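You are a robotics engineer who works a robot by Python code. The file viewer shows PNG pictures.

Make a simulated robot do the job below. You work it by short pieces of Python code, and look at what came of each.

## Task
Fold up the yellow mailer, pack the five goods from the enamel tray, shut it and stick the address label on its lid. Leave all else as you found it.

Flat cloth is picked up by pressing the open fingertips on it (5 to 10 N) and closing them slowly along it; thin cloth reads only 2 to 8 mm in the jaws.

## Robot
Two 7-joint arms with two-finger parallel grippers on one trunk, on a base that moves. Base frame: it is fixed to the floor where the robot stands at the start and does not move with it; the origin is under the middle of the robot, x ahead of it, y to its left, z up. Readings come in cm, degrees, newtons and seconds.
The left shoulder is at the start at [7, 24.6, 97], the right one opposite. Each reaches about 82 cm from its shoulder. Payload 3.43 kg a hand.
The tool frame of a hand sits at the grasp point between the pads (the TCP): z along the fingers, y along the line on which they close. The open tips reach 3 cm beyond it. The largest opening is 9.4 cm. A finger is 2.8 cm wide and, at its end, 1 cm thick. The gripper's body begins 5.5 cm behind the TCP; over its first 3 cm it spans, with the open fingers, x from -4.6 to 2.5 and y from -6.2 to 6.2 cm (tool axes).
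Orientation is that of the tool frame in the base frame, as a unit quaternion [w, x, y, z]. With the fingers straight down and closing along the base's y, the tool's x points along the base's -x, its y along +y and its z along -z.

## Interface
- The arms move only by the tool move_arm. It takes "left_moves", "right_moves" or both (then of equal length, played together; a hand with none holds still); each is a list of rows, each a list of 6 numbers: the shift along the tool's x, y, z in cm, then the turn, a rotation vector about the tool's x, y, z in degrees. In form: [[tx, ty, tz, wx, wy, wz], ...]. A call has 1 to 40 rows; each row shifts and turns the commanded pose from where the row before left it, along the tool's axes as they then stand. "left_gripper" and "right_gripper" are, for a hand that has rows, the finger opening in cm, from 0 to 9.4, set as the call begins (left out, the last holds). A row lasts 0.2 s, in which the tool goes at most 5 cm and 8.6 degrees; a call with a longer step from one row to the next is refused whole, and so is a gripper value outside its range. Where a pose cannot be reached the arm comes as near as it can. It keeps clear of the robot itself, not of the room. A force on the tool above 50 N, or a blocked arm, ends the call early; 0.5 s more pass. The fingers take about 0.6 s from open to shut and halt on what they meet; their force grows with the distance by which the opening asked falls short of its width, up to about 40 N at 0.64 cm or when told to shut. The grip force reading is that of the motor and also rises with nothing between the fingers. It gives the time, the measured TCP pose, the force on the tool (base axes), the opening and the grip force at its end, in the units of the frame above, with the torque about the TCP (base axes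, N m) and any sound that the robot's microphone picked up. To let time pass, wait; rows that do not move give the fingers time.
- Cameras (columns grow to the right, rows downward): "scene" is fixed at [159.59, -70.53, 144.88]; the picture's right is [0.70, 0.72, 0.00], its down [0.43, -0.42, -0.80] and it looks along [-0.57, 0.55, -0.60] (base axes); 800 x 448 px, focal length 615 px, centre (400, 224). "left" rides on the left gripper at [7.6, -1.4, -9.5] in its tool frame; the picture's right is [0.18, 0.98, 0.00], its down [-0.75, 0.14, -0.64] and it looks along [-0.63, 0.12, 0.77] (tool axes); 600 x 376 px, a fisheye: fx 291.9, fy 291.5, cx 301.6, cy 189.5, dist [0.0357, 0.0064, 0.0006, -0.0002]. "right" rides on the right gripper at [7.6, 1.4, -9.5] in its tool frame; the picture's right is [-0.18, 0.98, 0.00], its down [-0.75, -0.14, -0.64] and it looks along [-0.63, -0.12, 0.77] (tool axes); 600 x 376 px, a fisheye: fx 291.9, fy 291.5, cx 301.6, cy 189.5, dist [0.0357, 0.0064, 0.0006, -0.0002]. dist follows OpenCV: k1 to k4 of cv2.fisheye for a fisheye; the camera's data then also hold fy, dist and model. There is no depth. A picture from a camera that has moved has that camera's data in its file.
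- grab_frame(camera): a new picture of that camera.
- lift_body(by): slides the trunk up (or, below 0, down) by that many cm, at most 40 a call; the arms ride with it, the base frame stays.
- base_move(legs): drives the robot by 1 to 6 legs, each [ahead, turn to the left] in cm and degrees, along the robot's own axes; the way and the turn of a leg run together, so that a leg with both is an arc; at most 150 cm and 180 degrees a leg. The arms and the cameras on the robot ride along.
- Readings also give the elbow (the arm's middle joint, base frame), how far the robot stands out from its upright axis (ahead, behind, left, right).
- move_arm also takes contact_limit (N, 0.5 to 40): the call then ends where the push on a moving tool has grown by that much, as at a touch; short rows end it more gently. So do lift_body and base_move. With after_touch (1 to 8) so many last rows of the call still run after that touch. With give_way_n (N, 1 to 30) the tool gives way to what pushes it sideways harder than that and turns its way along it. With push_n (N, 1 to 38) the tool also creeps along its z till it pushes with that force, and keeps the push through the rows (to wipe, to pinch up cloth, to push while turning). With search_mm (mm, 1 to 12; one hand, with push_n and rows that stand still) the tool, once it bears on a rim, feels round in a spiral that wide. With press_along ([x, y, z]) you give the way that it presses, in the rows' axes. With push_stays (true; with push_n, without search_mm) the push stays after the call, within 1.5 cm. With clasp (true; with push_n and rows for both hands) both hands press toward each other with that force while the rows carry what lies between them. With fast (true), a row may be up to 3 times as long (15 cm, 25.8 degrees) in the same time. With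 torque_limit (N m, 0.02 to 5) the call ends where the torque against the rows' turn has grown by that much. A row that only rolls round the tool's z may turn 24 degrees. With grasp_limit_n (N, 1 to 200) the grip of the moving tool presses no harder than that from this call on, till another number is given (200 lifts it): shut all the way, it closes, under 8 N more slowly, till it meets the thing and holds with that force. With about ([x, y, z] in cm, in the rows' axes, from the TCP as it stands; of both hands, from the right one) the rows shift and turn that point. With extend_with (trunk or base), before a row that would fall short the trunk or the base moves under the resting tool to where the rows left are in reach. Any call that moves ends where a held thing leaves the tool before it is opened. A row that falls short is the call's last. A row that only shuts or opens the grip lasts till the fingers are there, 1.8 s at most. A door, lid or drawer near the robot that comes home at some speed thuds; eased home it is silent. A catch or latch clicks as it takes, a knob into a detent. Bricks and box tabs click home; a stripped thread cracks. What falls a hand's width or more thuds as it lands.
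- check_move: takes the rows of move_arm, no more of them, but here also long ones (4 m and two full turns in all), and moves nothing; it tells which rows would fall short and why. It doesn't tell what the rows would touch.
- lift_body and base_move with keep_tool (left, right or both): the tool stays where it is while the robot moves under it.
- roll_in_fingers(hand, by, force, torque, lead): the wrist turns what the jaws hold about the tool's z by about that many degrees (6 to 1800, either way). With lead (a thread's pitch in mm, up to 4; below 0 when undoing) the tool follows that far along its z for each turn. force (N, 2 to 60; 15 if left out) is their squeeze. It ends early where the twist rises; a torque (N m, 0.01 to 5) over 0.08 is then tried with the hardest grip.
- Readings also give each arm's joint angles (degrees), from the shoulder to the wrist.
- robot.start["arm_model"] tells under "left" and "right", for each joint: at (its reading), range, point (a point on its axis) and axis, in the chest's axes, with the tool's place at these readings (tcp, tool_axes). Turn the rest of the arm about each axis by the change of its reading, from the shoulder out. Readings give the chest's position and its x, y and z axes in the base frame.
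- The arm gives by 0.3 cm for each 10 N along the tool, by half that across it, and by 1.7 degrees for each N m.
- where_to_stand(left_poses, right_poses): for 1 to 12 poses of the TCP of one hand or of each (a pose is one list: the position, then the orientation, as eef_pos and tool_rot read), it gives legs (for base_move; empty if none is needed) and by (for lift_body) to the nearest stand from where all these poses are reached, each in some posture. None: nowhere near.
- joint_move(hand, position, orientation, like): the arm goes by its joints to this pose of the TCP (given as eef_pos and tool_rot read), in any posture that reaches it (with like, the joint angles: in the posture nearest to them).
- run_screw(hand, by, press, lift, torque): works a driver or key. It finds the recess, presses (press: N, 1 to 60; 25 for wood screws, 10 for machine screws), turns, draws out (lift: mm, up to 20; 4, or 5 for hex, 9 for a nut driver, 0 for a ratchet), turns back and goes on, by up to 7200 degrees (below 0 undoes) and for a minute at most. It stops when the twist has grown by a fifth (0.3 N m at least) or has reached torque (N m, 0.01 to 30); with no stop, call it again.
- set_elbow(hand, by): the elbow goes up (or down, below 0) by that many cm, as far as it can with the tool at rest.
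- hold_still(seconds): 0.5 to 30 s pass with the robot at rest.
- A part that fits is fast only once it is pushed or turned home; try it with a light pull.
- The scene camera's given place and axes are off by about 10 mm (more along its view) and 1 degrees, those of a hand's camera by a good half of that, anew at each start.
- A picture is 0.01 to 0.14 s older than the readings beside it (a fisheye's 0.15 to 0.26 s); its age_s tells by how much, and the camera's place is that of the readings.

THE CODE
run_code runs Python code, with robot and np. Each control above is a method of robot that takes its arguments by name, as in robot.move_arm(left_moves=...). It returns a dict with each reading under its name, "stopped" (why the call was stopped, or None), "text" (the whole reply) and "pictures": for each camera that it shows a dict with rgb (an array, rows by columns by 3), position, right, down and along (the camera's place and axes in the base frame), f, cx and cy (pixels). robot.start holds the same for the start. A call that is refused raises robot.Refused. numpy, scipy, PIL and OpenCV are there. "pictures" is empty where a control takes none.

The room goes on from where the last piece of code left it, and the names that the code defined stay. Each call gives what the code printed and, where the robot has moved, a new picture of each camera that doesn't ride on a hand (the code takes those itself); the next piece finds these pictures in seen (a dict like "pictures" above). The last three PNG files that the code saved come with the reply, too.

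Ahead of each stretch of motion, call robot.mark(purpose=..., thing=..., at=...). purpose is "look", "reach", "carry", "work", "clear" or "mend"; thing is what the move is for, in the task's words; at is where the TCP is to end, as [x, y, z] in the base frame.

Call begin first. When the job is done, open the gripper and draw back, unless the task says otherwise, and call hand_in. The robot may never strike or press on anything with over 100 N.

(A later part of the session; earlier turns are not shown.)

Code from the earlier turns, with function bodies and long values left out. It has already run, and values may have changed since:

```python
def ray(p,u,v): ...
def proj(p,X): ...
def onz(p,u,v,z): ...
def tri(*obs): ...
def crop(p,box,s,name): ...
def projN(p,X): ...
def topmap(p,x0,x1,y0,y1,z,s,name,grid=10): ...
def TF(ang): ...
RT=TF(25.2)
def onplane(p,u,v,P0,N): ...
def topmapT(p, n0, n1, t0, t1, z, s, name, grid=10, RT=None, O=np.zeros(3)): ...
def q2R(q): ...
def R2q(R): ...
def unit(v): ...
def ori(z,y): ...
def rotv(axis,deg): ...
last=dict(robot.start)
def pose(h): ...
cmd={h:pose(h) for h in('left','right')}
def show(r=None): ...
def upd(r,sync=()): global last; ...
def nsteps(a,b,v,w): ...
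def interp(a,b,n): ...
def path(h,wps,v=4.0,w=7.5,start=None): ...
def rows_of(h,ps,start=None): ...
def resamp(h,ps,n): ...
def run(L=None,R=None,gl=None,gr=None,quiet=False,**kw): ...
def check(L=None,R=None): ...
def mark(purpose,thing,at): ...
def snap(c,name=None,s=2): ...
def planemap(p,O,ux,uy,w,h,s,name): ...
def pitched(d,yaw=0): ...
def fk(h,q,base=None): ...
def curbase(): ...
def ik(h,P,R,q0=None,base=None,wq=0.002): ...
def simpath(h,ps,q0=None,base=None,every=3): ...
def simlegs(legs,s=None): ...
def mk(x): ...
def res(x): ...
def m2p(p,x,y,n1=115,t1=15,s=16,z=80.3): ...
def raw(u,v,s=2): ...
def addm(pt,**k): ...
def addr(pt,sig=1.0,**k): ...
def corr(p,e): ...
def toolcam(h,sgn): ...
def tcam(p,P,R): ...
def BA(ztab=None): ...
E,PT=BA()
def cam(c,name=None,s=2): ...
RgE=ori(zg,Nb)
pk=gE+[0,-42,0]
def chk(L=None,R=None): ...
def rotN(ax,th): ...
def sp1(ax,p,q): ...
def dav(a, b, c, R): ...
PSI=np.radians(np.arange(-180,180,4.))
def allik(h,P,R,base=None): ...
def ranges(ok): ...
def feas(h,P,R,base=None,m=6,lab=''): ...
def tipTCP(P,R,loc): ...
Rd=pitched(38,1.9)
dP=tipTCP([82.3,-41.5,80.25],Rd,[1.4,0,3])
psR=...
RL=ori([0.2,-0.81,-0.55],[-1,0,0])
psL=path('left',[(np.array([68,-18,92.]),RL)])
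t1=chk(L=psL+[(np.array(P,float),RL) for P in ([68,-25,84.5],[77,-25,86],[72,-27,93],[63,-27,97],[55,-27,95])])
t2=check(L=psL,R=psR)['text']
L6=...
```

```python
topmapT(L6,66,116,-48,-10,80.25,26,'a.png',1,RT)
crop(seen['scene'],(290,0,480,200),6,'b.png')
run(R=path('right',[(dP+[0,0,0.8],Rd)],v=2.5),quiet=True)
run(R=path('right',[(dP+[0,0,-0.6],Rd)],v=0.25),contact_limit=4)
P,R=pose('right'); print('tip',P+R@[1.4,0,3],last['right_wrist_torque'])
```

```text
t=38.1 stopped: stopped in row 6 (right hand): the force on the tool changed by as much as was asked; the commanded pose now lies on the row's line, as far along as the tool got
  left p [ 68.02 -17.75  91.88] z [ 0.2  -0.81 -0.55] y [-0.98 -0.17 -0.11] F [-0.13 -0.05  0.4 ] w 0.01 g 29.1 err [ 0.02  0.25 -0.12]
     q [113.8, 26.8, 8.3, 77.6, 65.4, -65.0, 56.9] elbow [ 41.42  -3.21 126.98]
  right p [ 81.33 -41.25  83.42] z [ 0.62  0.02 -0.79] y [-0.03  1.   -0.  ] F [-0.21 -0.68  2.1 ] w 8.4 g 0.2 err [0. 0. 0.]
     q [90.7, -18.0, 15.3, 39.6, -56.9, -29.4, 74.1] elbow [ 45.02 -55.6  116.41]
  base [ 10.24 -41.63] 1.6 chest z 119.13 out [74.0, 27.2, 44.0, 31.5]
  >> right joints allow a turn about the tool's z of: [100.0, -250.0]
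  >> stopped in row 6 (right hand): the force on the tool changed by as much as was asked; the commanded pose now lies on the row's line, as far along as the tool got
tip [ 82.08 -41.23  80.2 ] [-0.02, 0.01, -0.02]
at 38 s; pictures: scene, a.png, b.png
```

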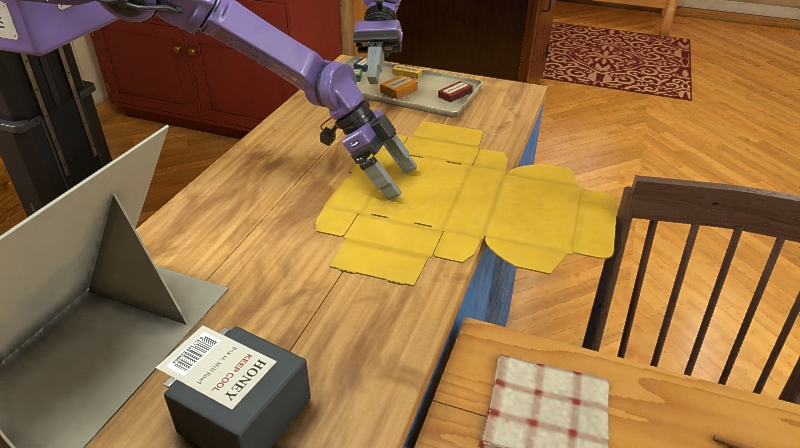

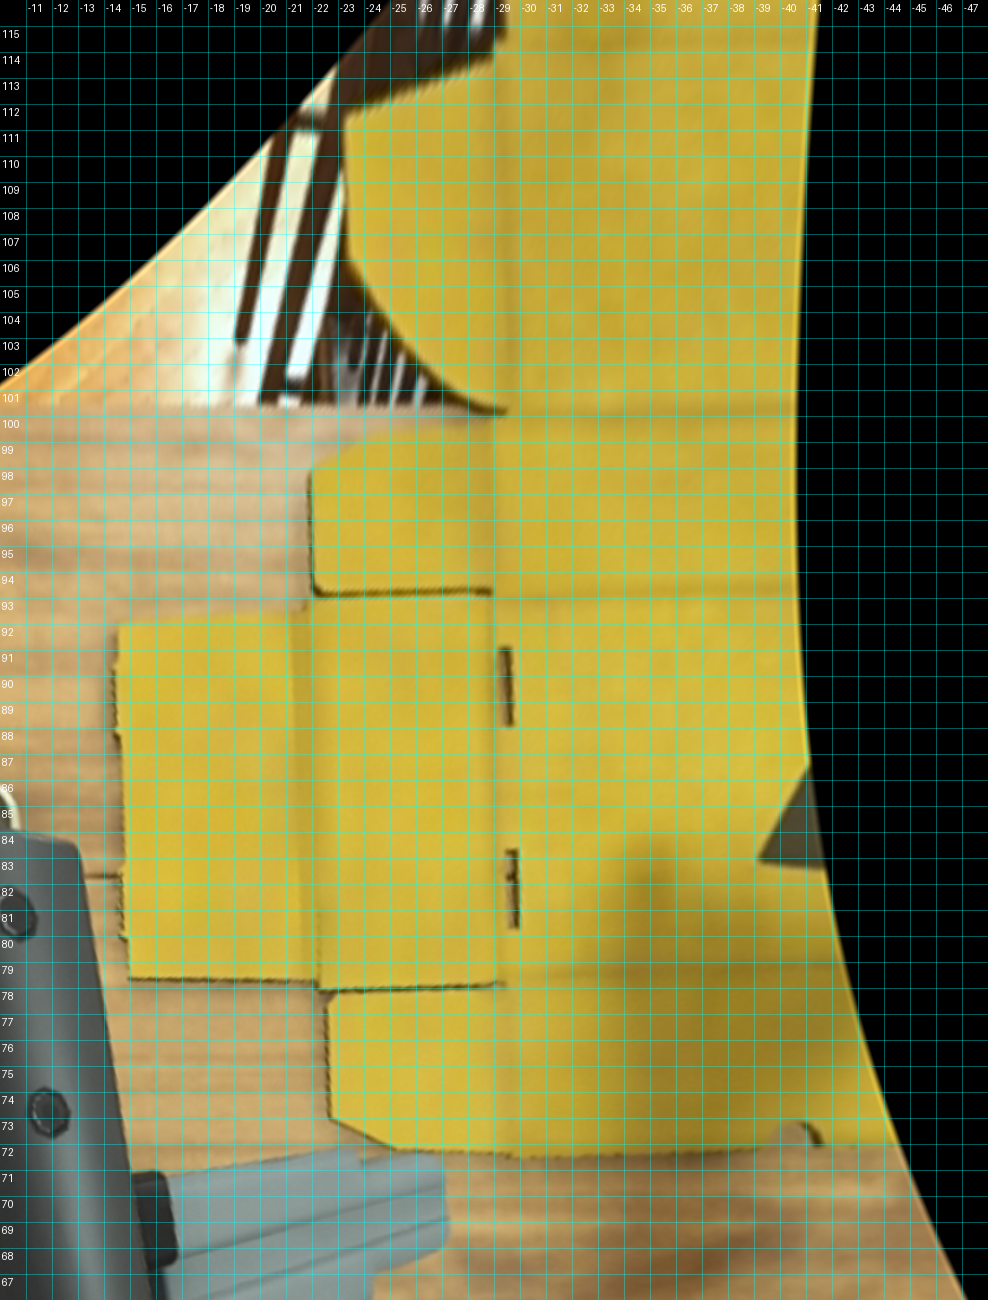

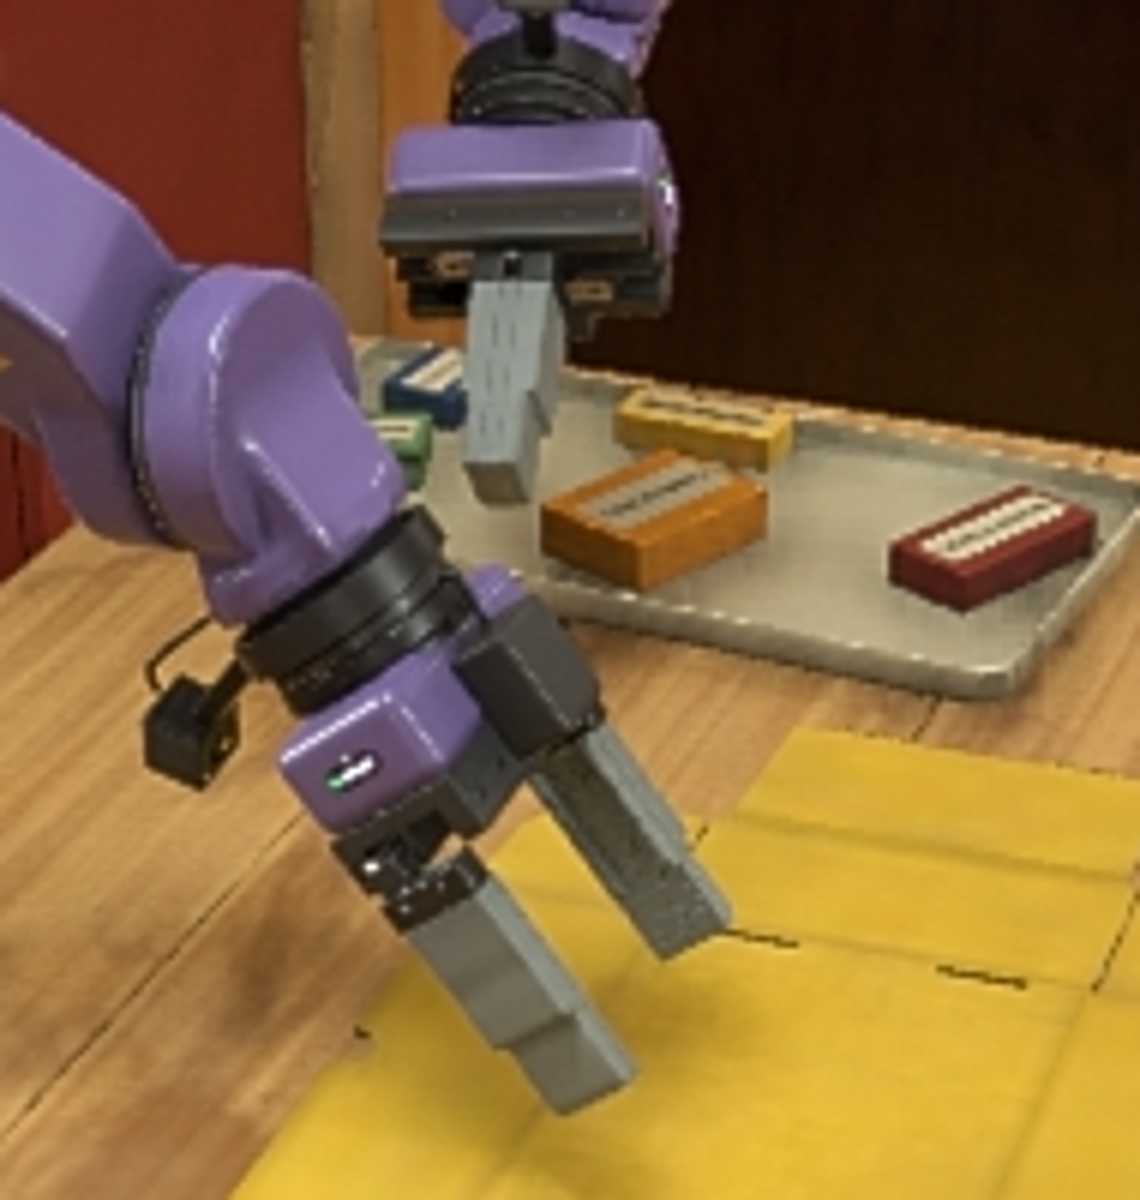

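```python
TIP=np.array([1.4,0,3.])
def tippath(h,wps,loc,v=2.0,w=6.0,start=None):
    a=start or cmd[h]; loc=np.array(loc,float); a=(a[0]+a[1]@loc,a[1])
    return [(p-R@loc,R) for p,R in path(h,wps,v,w,start=a)]
def down_in_tool(h): return [float(x) for x in cmd[h][1].T@np.array([0,0,-1.])]
P,R=cmd['right']; tp=P+R@TIP
tp2=np.array([50,tp[1],tp[2]-0.1]); R2_=pitched(24,0)
ps=tippath('right',[(tp+[0,0,-0.1],R),(tp+[-1,0,-0.1],R),(tp2+[1,0,0],R2_),(tp2,R2_)],TIP)
t1=chk(R=ps); print(t1)
if 'every' in t1:
    mark('carry','yellow mailer, drawn to the near edge',ps[-1][0])
    run(R=ps,push_n=6,press_along=down_in_tool('right'))
    P,R=pose('right'); print('tip',P+R@TIP)
    L7=cam('left','left.png'); topmapT(corr(seen['scene'],E[0]),35,95,-72,-8,80.2,16,'a.png',5,RT) if False else None
    S7=cam('scene'); topmapT(S7,35,95,-72,-8,80.2,16,'a.png',5,RT)
```

```text
every row is in reach
t=40.3 stopped: stopped in row 9 (right hand): the arm was blocked (hand on something outside); the commanded pose is now the measured one
  left p [ 68.05 -17.74  91.86] z [ 0.2  -0.81 -0.55] y [-0.98 -0.16 -0.11] F [-0.69 -1.   -0.2 ] w 0.01 g 29.2 err [ 0.05  0.26 -0.14]
     q [113.8, 26.8, 8.3, 77.6, 65.4, -65.0, 56.9] elbow [ 41.42  -3.21 126.98]
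  right p [ 71.57 -41.28  83.49] z [ 0.56  0.01 -0.83] y [-0.02  1.    0.  ] F [0.09 0.18 0.5 ] w 8.41 g 0.1 err [0. 0. 0.]
     q [110.5, -24.8, 11.5, 74.8, -77.3, -19.6, 108.5] elbow [ 42.84 -52.66 125.51]
  base [ 10.23 -41.63] 1.6 chest z 119.13 out [64.1, 27.2, 44.1, 31.8]
  >> right joints allow a turn about the tool's z of: [60.0, -280.0]
  >> the right upper arm leant on something, up to 24 N
  >> stops so far: 1
  >> stopped in row 9 (right hand): the arm was blocked (hand on something outside); the commanded pose is now the measured one
tip [ 72.09 -41.26  80.22]
at 40 s; pictures: scene, left.png, a.png
```

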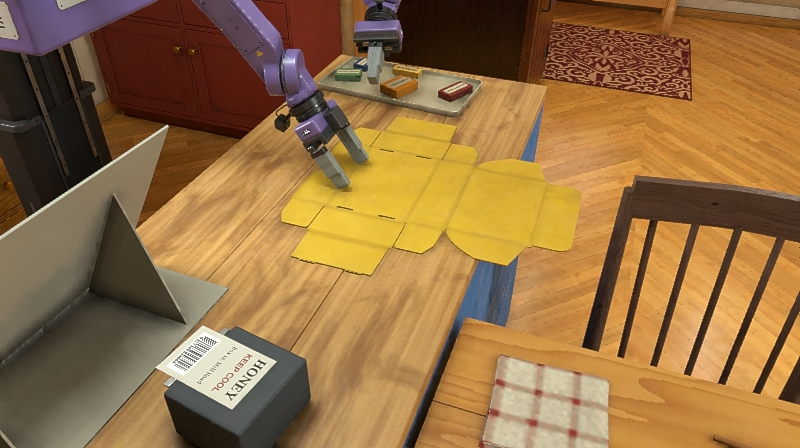

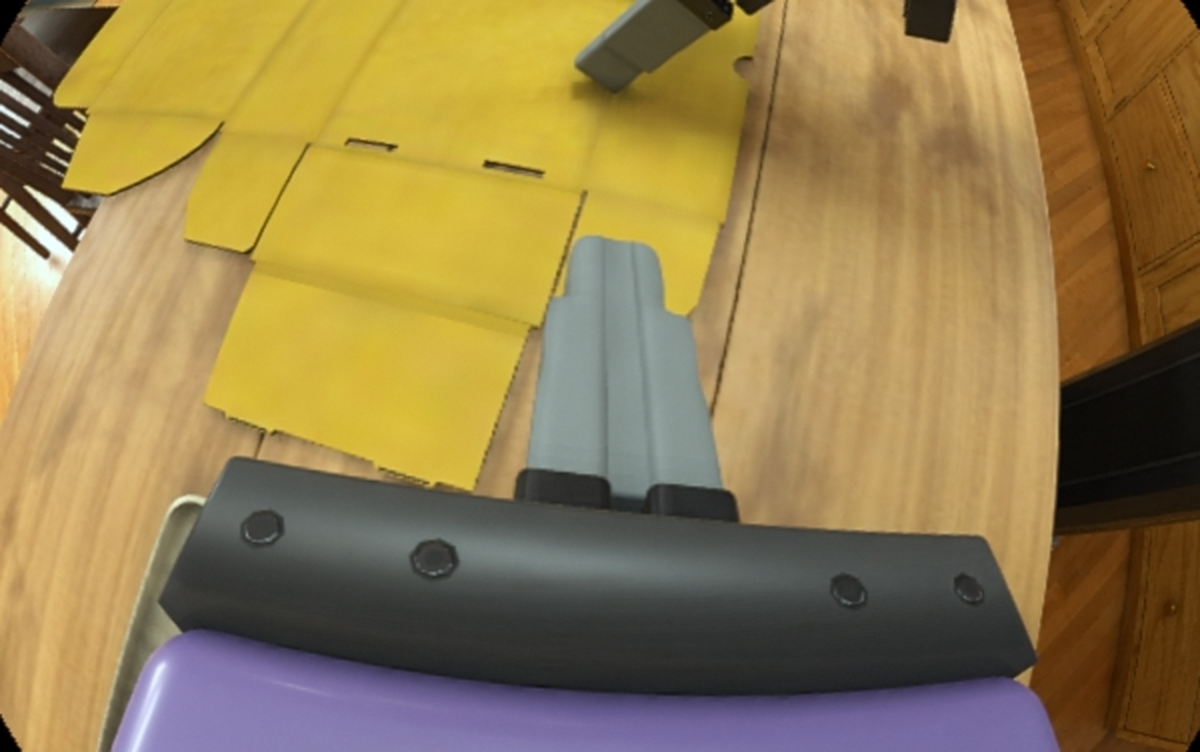

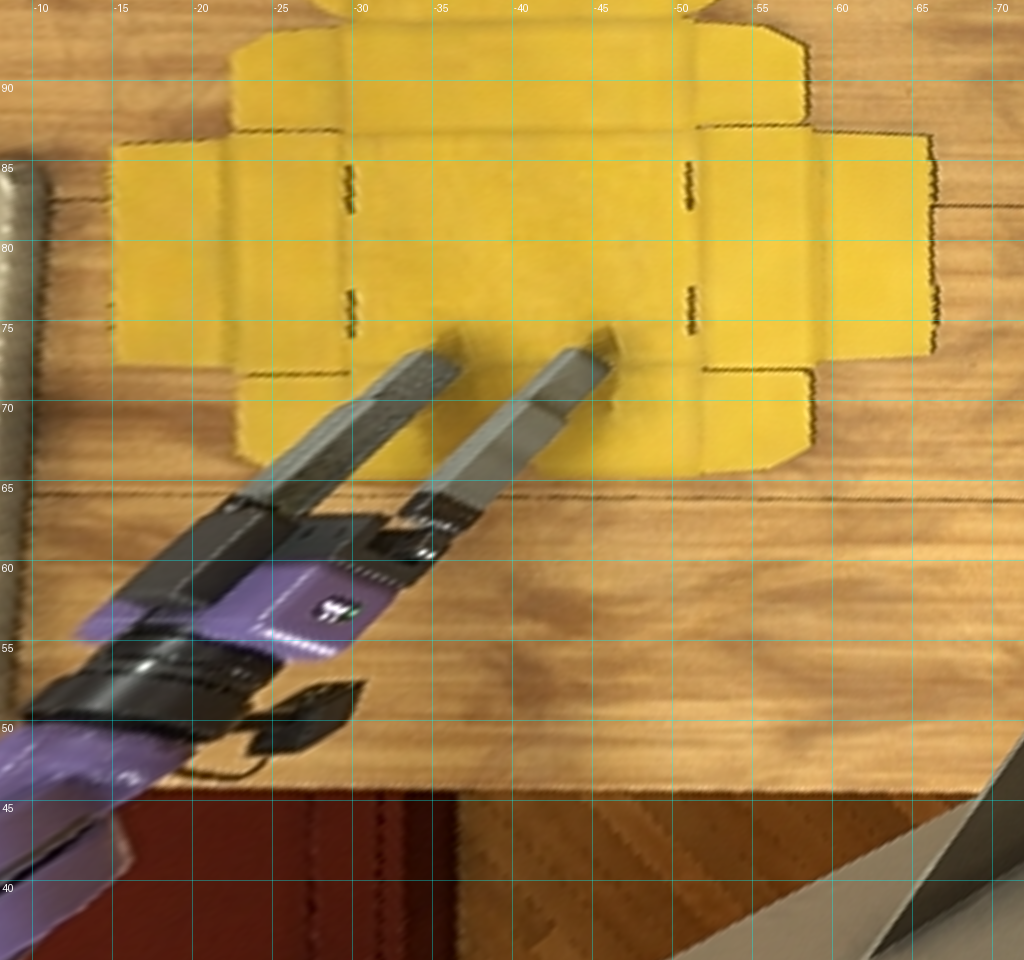

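```python
def psi(h,P=None,R=None):
    P,R=pose(h); q,mg,elb=allik(h,P,R); d=np.nan_to_num(abs(q-np.array(last[h+'_joint angles'])).max(-1),nan=999); b,k=np.unravel_index(np.argmin(d),d.shape); return b,round(np.degrees(PSI[k]))
print(psi('right'),psi('left'))
q,mg,elb=allik('right',*pose('right'))
for k in range(45,75,4): print(round(np.degrees(PSI[k])),np.round(q[3,k]),np.round(elb[k]))
mark('mend','yellow mailer',cmd['right'][0])
upd(robot.set_elbow(hand='right',by=-9)); show(); print(psi('right'))
```

```text
(np.int64(3), 4) (np.int64(3), 20)
0 [111. -26.   9.  75. -75. -18. 108.] [ 43. -52. 125.]
16 [108. -16.  21.  75. -87. -28. 112.] [ 45. -56. 125.]
32 [103.  -7.  32.  75. -95. -39. 112.] [ 46. -60. 123.]
48 [  97.    1.   44.   75. -101.  -49.  109.] [ 47. -64. 120.]
64 [  89.    8.   57.   75. -108.  -58.  106.] [ 47. -66. 117.]
80 [  79.   12.   71.   75. -114.  -67.  102.] [ 46. -69. 113.]
96 [  69.   14.   85.   75. -121.  -74.   97.] [ 45. -69. 109.]
112 [  58.   14.  100.   75. -129.  -81.   91.] [ 43. -69. 104.]
t=42.0 stopped: None
  left p [ 68.02 -17.74  91.9 ] z [ 0.2  -0.81 -0.55] y [-0.98 -0.17 -0.11] F [-0.72  0.34 -0.4 ] w 0.01 g 29.1 err [ 0.02  0.26 -0.1 ]
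     q [115.5, 26.4, 7.4, 78.6, 66.0, -65.4, 57.3] elbow [ 41.22  -3.83 126.88]
  right p [ 71.57 -41.31  83.5 ] z [ 0.56  0.01 -0.83] y [-0.03  1.   -0.  ] F [ 0.11 -0.94 -0.4 ] w 8.41 g 0.0 err [ 0.01 -0.03  0.01]
     q [89.6, 8.2, 57.6, 75.8, -106.5, -59.4, 105.6] elbow [ 46.99 -66.88 116.52]
  base [ 10.24 -41.63] 1.6 chest z 118.15 out [64.1, 27.2, 43.9, 33.9]
  >> stops so far: 1
(np.int64(3), 64)
at 42 s; pictures: scene
```

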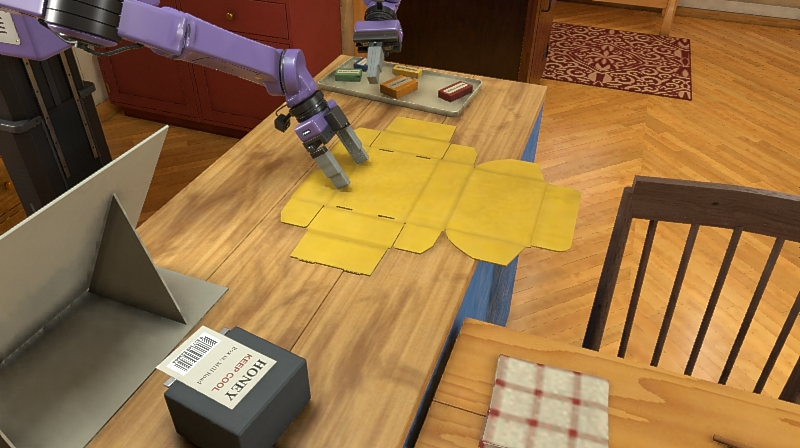

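```python
P,R=cmd['right']; tp=P+R@TIP
Ra=pitched(30,0.5)
a=np.array([76.2,-40.6,80.2]); b=np.array([50.,-40.9,80.2]); Rb=pitched(22,0)
ps1=tippath('right',[(tp+[0.5,0,0.7],R),(a+[0,0,0.6],Ra)],TIP)
ps2=tippath('right',[(a,Ra),(a+[-1,0,0],Ra),(b,Rb)],TIP,start=ps1[-1])
simpath('right',ps1+ps2,every=3)
run(R=ps1,quiet=True)
run(R=tippath('right',[(a+[0,0,-0.6],Ra)],TIP,v=0.3),contact_limit=5)
run(R=[cmd['right']]*4,push_n=8,press_along=down_in_tool('right'))
P,R=pose('right'); print('tip',P+R@TIP, last['right_wrist_torque'])
```

```text
right 0 [ 72.07 -41.28  84.19] e0.00 [  90.    8.   58.   75. -106.  -59.  105.] elb [ 47. -67. 117.]
right 3 [ 75.91 -40.6   83.5 ] e0.00 [ 85.   3.  62.  57. -95. -58.  88.] elb [ 47. -64. 114.]
right 6 [ 71.11 -40.65  83.5 ] e0.00 [ 89.   7.  60.  73. -98. -62. 100.] elb [ 47. -66. 116.]
right 9 [ 65.4  -40.72  83.51] e0.00 [  92.   11.   59.   87. -100.  -66.  111.] elb [ 47. -68. 117.]
right 12 [ 59.69 -40.79  83.51] e0.00 [  94.   12.   57.   98. -101.  -70.  121.] elb [ 47. -69. 118.]
right 15 [ 53.98 -40.85  83.51] e0.00 [  95.   13.   56.  108. -101.  -74.  130.] elb [ 47. -69. 119.]
right 17 [ 50.17 -40.9   83.51] e0.00 [  96.   12.   56.  114. -101.  -77.  137.] elb [ 47. -69. 119.]
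t=44.7 stopped: stopped in row 4 (right hand): the force on the tool changed by as much as was asked; the commanded pose now lies on the row's line, as far along as the tool got
  left p [ 68.04 -17.74  91.86] z [ 0.2  -0.81 -0.55] y [-0.98 -0.16 -0.11] F [ 0.1  -0.27  0.1 ] w 0.01 g 29.3 err [ 0.04  0.26 -0.14]
     q [115.5, 26.4, 7.4, 78.6, 65.9, -65.5, 57.4] elbow [ 41.22  -3.83 126.88]
  right p [ 76.06 -40.58  83.6 ] z [ 0.5   0.01 -0.87] y [-0.01  1.   -0.  ] F [ 1.3  -0.06  1.5 ] w 8.4 g 0.0 err [0. 0. 0.]
     q [86.1, 1.9, 60.0, 57.4, -93.6, -56.9, 87.8] elbow [ 46.64 -63.72 114.58]
  base [ 10.24 -41.63] 1.6 chest z 118.13 out [68.5, 27.2, 43.9, 31.4]
  >> right joints allow a turn about the tool's z of: [80.0, -260.0]
  >> stops so far: 1
  >> stopped in row 4 (right hand): the force on the tool changed by as much as was asked; the commanded pose now lies on the row's line, as far along as the tool got
t=45.6 stopped: None
  left p [ 68.03 -17.89  91.94] z [ 0.2  -0.81 -0.55] y [-0.98 -0.17 -0.11] F [-0.01  0.22 -0.2 ] w 0.01 g 29.9 err [ 0.03  0.11 -0.06]
     q [115.4, 26.4, 7.4, 78.6, 65.9, -65.5, 57.3] elbow [ 41.22  -3.83 126.88]
  right p [ 76.04 -40.58  83.58] z [ 0.51  0.01 -0.86] y [-0.01  1.   -0.  ] F [1.83 0.36 8.2 ] w 8.4 g 0.1 err [0. 0. 0.]
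     q [86.1, 1.9, 59.8, 57.5, -94.1, -56.5, 88.2] elbow [ 46.64 -63.72 114.58]
  base [ 10.24 -41.63] 1.6 chest z 118.15 out [68.5, 27.2, 43.9, 31.4]
  >> right joints allow a turn about the tool's z of: [80.0, -260.0]
  >> stops so far: 1
tip [ 76.36 -40.58  80.28] [0.01, -0.07, 0.04]
at 46 s; pictures: scene
```

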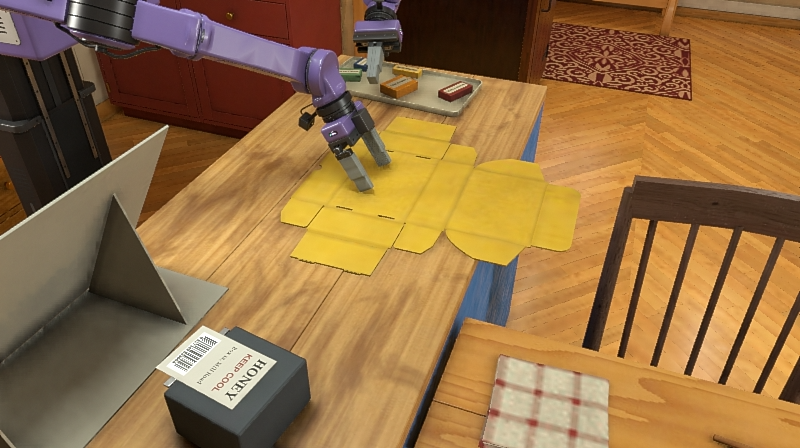

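```python
P,R=cmd['right']; tp=P+R@TIP
b=np.array([50.,-40.8,tp[2]])
ps=tippath('right',[(tp+[-0.5,0,0],R),(tp+[-1.5,0,0],R),(b+[0.7,0,0],Rb),(b,Rb)],TIP,v=1.6)
mark('carry','yellow mailer, drawn to the near edge',ps[-1][0])
run(R=ps,push_n=8,press_along=down_in_tool('right'))
P,R=pose('right'); print('tip',P+R@TIP)
L7=cam('left','left.png'); R7=cam('right','right.png')
S7=cam('scene'); topmapT(S7,35,95,-72,-8,80.2,16,'a.png',5,RT)
```

```text
t=49.9 stopped: None
  left p [ 68.08 -17.73  91.84] z [ 0.2  -0.81 -0.55] y [-0.98 -0.16 -0.11] F [ 0.22  0.01 -0.4 ] w 0.01 g 29.5 err [ 0.08  0.27 -0.16]
     q [115.5, 26.4, 7.4, 78.6, 65.9, -65.5, 57.4] elbow [ 41.22  -3.83 126.88]
  right p [ 50.19 -40.76  83.33] z [ 0.37 -0.   -0.93] y [ 0.01  1.   -0.  ] F [ 1.3  -0.06  2.8 ] w 8.4 g 0.0 err [0. 0. 0.]
     q [103.2, 5.8, 49.7, 112.9, -98.5, -67.7, 138.3] elbow [ 46.65 -65.78 122.66]
  base [ 10.24 -41.63] 1.6 chest z 118.2 out [62.1, 27.2, 43.9, 32.6]
  >> right joints allow a turn about the tool's z of: [30.0, -310.0]
  >> stops so far: 1
tip [ 49.99 -40.77  80.03]
at 50 s; pictures: scene, left.png, right.png, a.png
```

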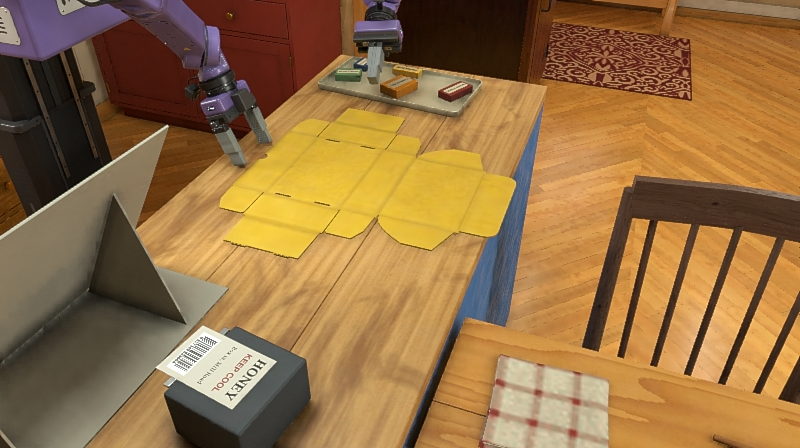

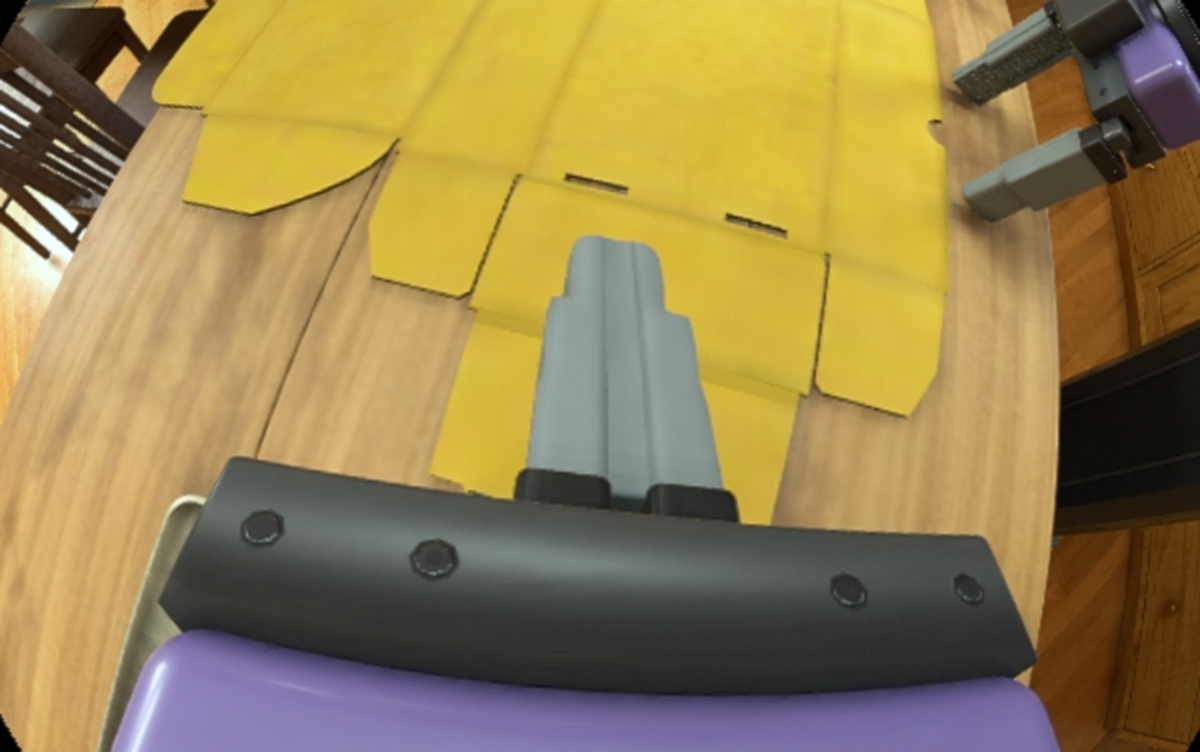

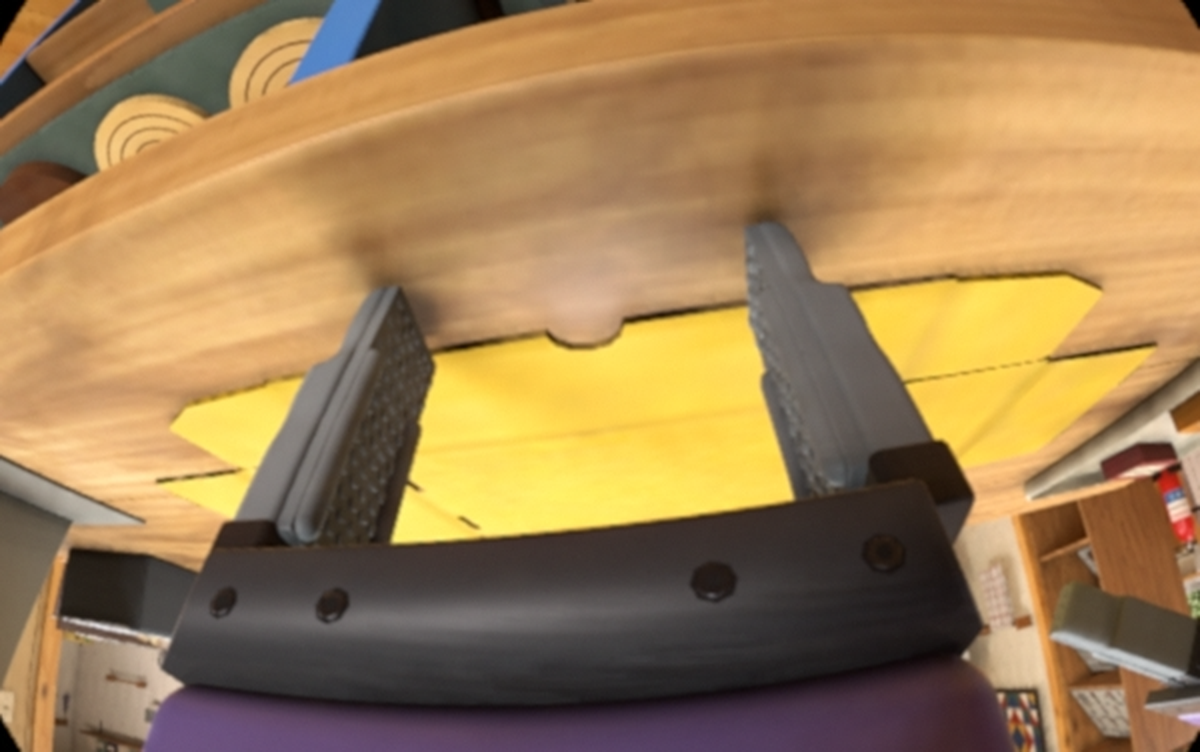

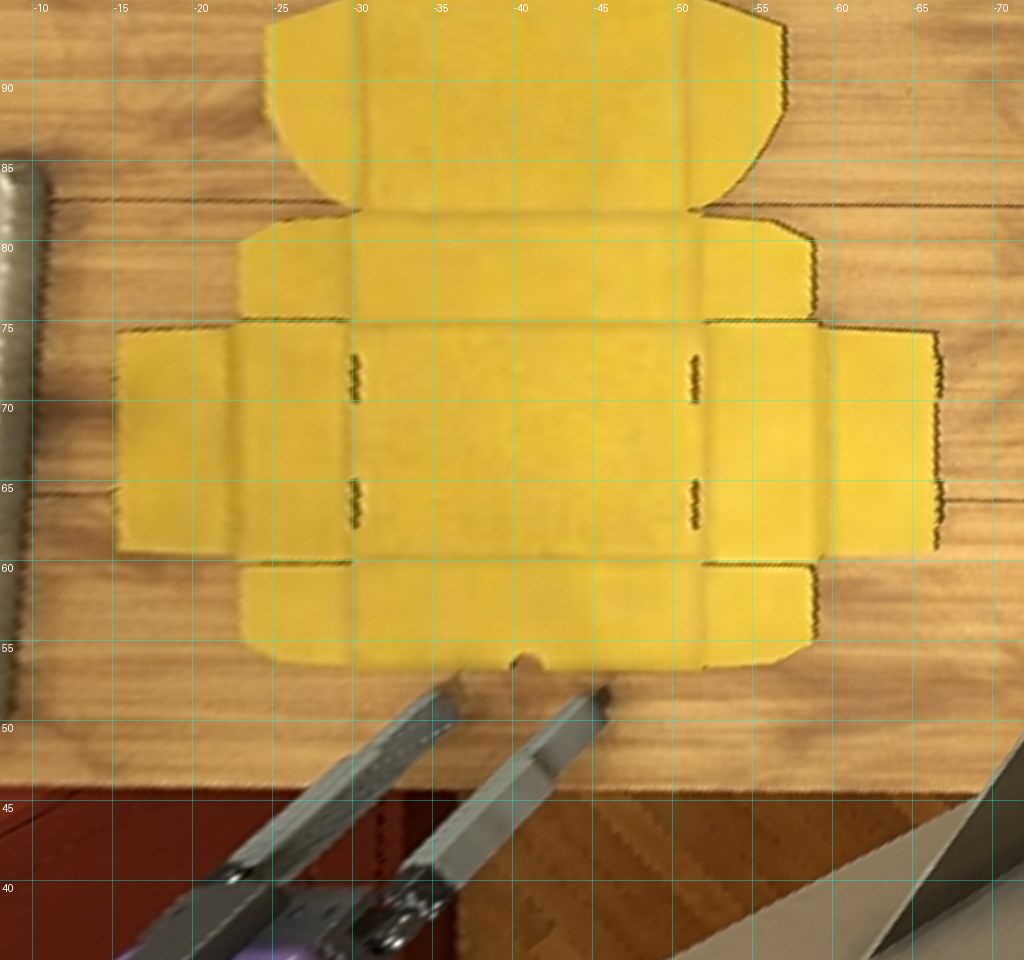

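```python
topmapT(L7,48,98,-48,-10,80.2,26,'a.png',1,RT)
topmapT(R7,46,66,-62,-20,80.2,26,'b.png',1,RT)
def lowpt(R,w=0.):  # lowest fingertip corner in the tool frame
    c=np.array([[sx*1.4,sy*(w/2+1),3] for sx in(1,-1) for sy in(1,-1)]); z=(c@R.T)[:,2]; return c[z<z.min()+0.02].mean(0)
RLh=ori([0,-np.cos(np.radians(40)),-np.sin(np.radians(40))],[-1,0,0]); print(lowpt(RLh))
hP=tipTCP([72.3,-41.8,80.2],RLh,lowpt(RLh))
al=np.radians(3.5); Rw=ori([np.sin(al),0,-np.cos(al)],[-1,0,0]); PADN=np.array([0,3.0,3.0])
wP=tipTCP([52.2,-43.8,80.05],Rw,PADN)
psL=path('left',[(hP+[0,2,3],RLh),(hP+[0,0,0.8],RLh)])
psR=path('right',[(cmd['right'][0]+[0,0,1.5],cmd['right'][1]),(wP+[0,0,2.0],Rw),(wP+[0,0,0.7],Rw)])
check(L=psL,R=psR); simpath('left',psL); simpath('right',psR);
```

```text
[-1.4  0.   3. ]
every row is in reach
left 0 [ 68.72 -21.4   91.03] e0.00 [113.  22.  10.  77.  66. -63.  59.] elb [ 42.  -6. 126.]
left 3 [ 70.87 -31.6   88.13] e0.00 [104.   7.  14.  65.  66. -62.  68.] elb [ 45. -13. 123.]
left 6 [ 72.3 -40.4  84. ] e0.00 [ 90.  -6.  14.  42.  64. -65.  82.] elb [ 46. -19. 115.]
right 0 [ 50.19 -40.76  84.83] e0.00 [105.   7.  51. 115. -96. -68. 138.] elb [ 47. -66. 124.]
right 3 [ 51.3  -41.46  84.92] e0.00 [105.  11.  50. 114. -95. -63. 109.] elb [ 47. -68. 124.]
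right 6 [ 52.42 -42.16  85.01] e0.00 [105.  14.  51. 111. -90. -59.  78.] elb [ 46. -70. 124.]
right 9 [ 53.53 -42.86  85.11] e0.00 [103.  17.  53. 108. -81. -61.  48.] elb [ 46. -71. 123.]
right 12 [ 54.64 -43.57  85.2 ] e0.00 [101.  18.  56. 103. -74. -66.  20.] elb [ 46. -72. 122.]
right 14 [ 55.01 -43.8   83.93] e0.00 [ 98.  17.  56. 100. -73. -67.  12.] elb [ 47. -71. 121.]
at 50 s; pictures: scene, a.png, b.png
```

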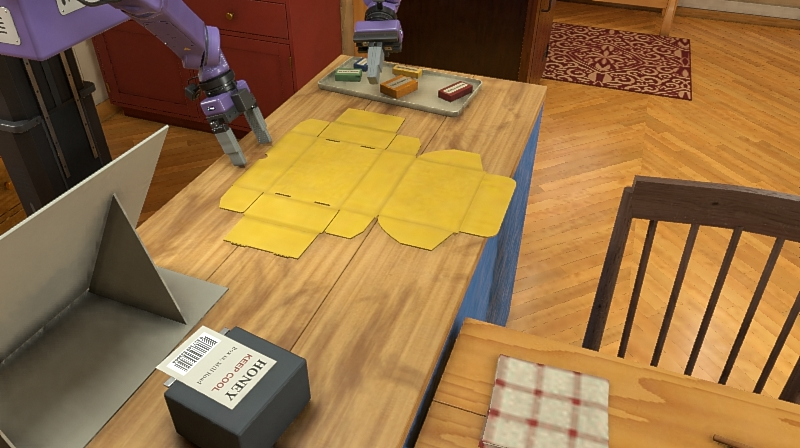

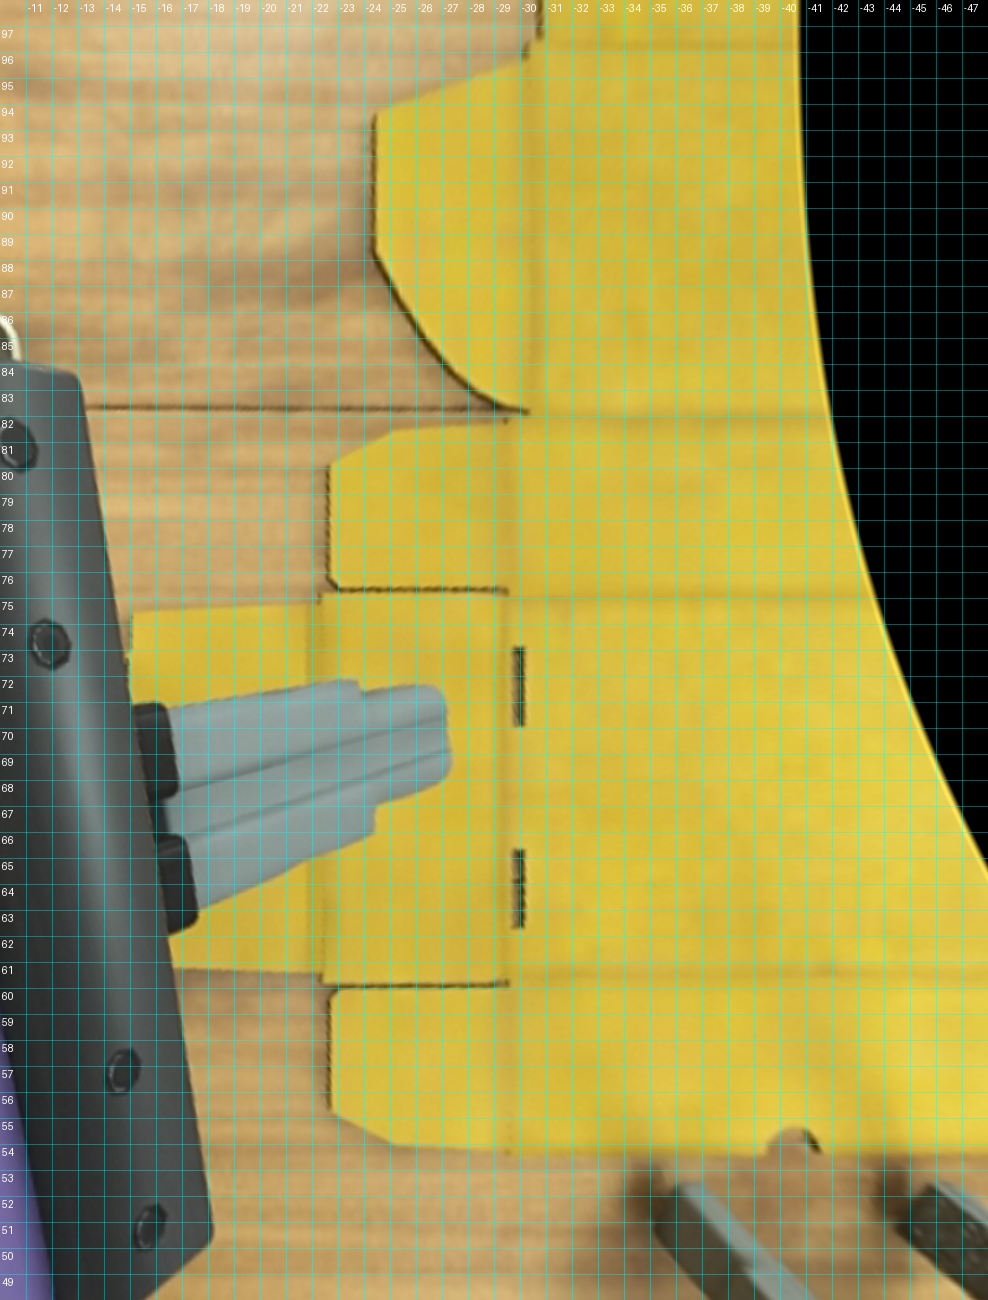

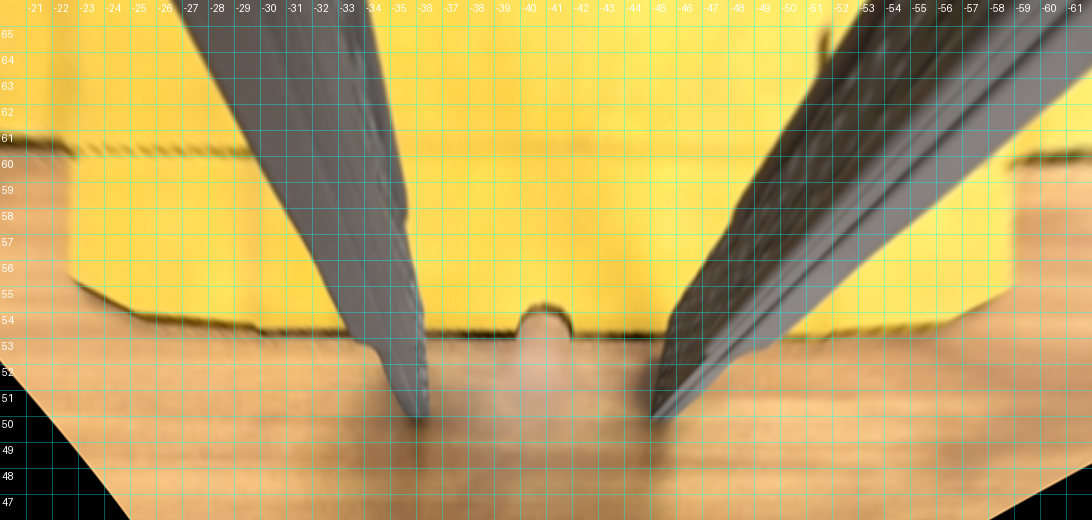

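```python
def show(r=None,hands=('left','right')):
    r=r or last
    print('t=%.1f'%r['time'],'stopped:',(r['stopped'] or '')[:70])
    for h in hands:
        p,R=pose(h)
        print(' ',h,'p',p,'z',R[:,2],'y',R[:,1],'F',RT.T@np.array(r[h+'_ft_force']),'M',RT.T@np.array(r[h+'_wrist_torque']),'w',r[h+'_gripper_width'],'g',r[h+'_grasp_force'],'err',p-cmd[h][0],'q',np.round(r[h+'_joint angles']).astype(int).tolist())
    known=('time','left_','right_','trunk','robot x','stands','chest','left joints allow','right joints allow','stopped in row','stops so far')
    for l in r['text'].split('\n'):
        if not l.startswith(known): print('  >>',l)
def showbase():
    x,y,hd=last['robot x, y, heading']; print('  base',(RT.T@[x,y,0])[:2],round(hd-25.2,1),'chest z',last['chest position'][2],'out',last['stands out'])
def touch(h,d,dist,lim=3,v=0.25,**k):
    P,R=cmd[h]; ps=path(h,[(P+unit(d)*dist,R)],v=v)
    r=run(**{h[0].upper():ps},contact_limit=lim,quiet=True,**k); show(hands=(h,)); return r
def press(h,N,d=(0,0,-1),n=3):
    r=run(**{h[0].upper():[cmd[h]]*n},push_n=N,push_stays=True,press_along=[float(x) for x in cmd[h][1].T@unit(d)],quiet=True); show(hands=(h,)); return r
mark('reach','front wall of the yellow mailer',wP)
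run(L=psL,R=psR,gr=6.0)
touch('left',[0,0,-1],1.6,4); press('left',15)
touch('right',[0,0,-1],1.4,2,v=0.15)
P,R=pose('right'); print('pad tip',P+R@PADN)
R8=cam('right','right.png')
```

```text
t=53.6 stopped: 
  left p [ 72.29 -40.09  83.81] z [-0.   -0.77 -0.64] y [-1.    0.01 -0.  ] F [0.58 0.06 0.2 ] M [-0.01  0.04  0.04] w 0.01 g 29.6 err [-0.01  0.31 -0.19] q [89, -4, 15, 41, 61, -65, 82]
  right p [ 54.91 -43.96  83.82] z [ 0.05  0.   -1.  ] y [-1.   -0.   -0.05] F [-0.01  0.22  0.3 ] M [ 0.02  0.02 -0.01] w 5.99 g 0.0 err [-0.1  -0.16 -0.11] q [99, 17, 55, 100, -72, -66, 11]
t=55.1 stopped: stopped in row 5 (left hand): the force on the tool changed by as much
  left p [ 72.44 -40.13  83.34] z [-0.   -0.77 -0.64] y [-1.  0. -0.] F [-0.45  0.21  1.4 ] M [0.   0.01 0.02] w 0.01 g 28.9 err [0. 0. 0.] q [88, -5, 15, 38, 61, -65, 83]
t=55.9 stopped: 
  left p [ 72.46 -40.14  83.31] z [ 0.   -0.77 -0.64] y [-1.    0.   -0.01] F [ 0.09 -0.04 13.6 ] M [-0.21 -0.   -0.04] w 0.01 g 29.0 err [0. 0. 0.] q [87, -5, 15, 37, 61, -66, 83]
t=57.8 stopped: stopped in row 7 (right hand): the force on the tool changed by as muc
  right p [ 54.67 -43.78  83.14] z [ 0.06  0.   -1.  ] y [-1.   -0.   -0.06] F [ 1.44 -0.46  1.8 ] M [-0.04  0.04  0.02] w 6.02 g 0.0 err [0. 0. 0.] q [98, 16, 54, 99, -73, -65, 11]
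pad tip [ 51.85 -43.77  79.98]
at 58 s; pictures: scene, right.png
```

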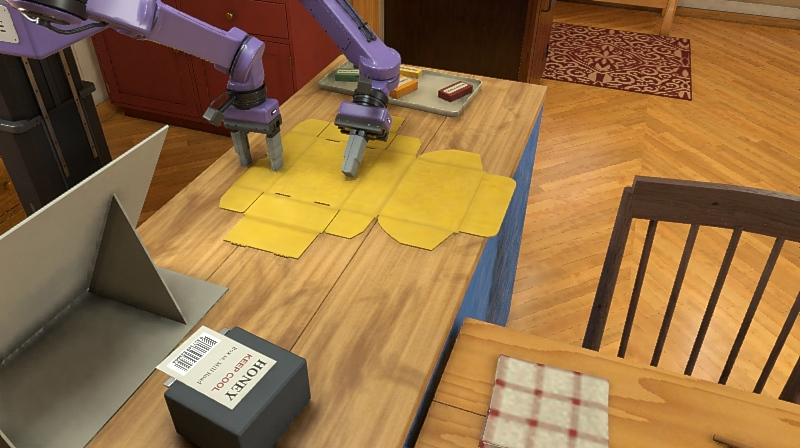

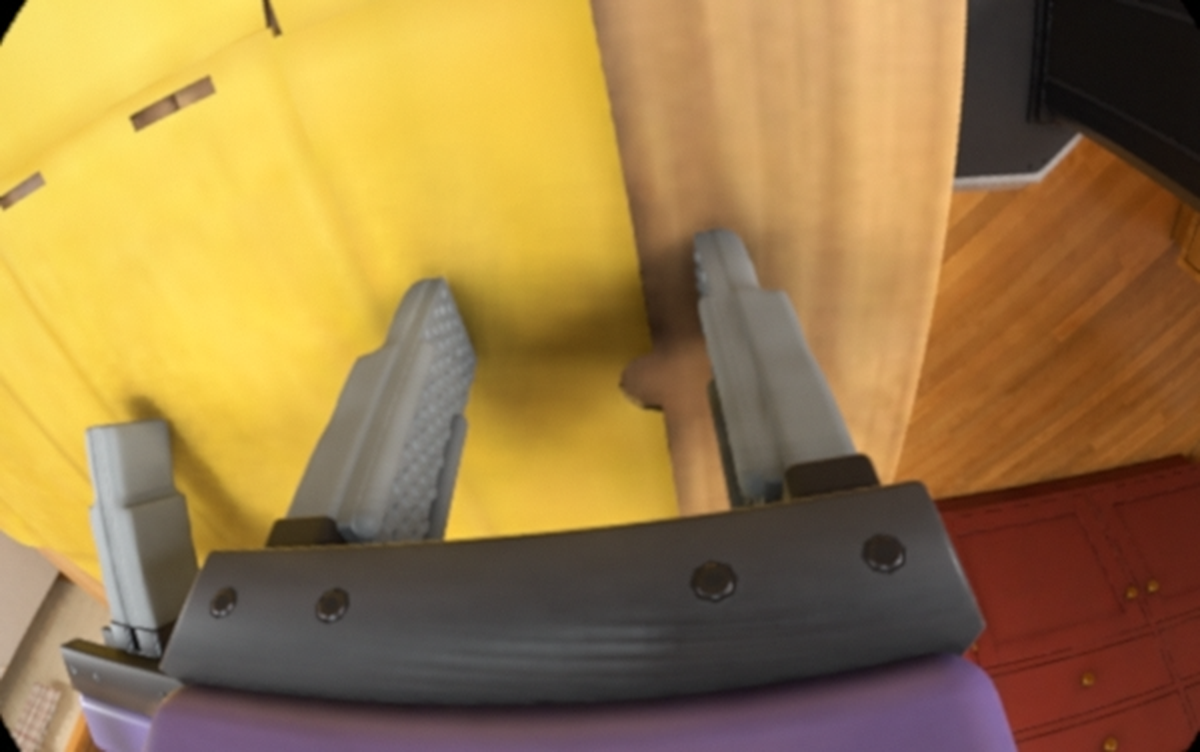

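```python
mark('work','front wall of the yellow mailer',[58,-43.5,87])
P,R=cmd['right']; cmd['right']=(P,R)
run(R=path('right',[(P+[1.0,0.3,0],Rw)],v=0.5),quiet=True); show(hands=('right',))
touch('right',[1,0,0],1.2,4,v=0.12)
P,R=pose('right'); print('pad tip',P+R@PADN); show(hands=('left',))
R8=cam('right','right.png')
```

```text
t=59.5 stopped: 
  right p [ 55.83 -43.58  83.26] z [ 0.06  0.   -1.  ] y [-1.   -0.   -0.06] F [-0.76 -0.2   1.8 ] M [-0.04  0.08  0.02] w 6.02 g 0.4 err [ 0.15 -0.1   0.12] q [98, 15, 55, 96, -72, -65, 9]
t=61.3 stopped: stopped in row 6 (right hand): the force on the tool changed by as muc
  right p [ 56.18 -43.62  83.23] z [ 0.05  0.   -1.  ] y [-1.   -0.   -0.05] F [-2.2   0.48  0.6 ] M [-0.01  0.13  0.04] w 6.04 g 1.3 err [0. 0. 0.] q [98, 15, 55, 96, -71, -65, 8]
pad tip [ 53.35 -43.61  80.07]
t=61.3 stopped: stopped in row 6 (right hand): the force on the tool changed by as muc
  left p [ 72.46 -40.12  83.31] z [ 0.01 -0.77 -0.64] y [-1.    0.   -0.01] F [ 0.35  0.5  14.8 ] M [-0.21 -0.02  0.  ] w 0.01 g 29.1 err [-0.    0.02  0.  ] q [86, -5, 16, 36, 61, -66, 83]
at 61 s; pictures: scene, right.png
```

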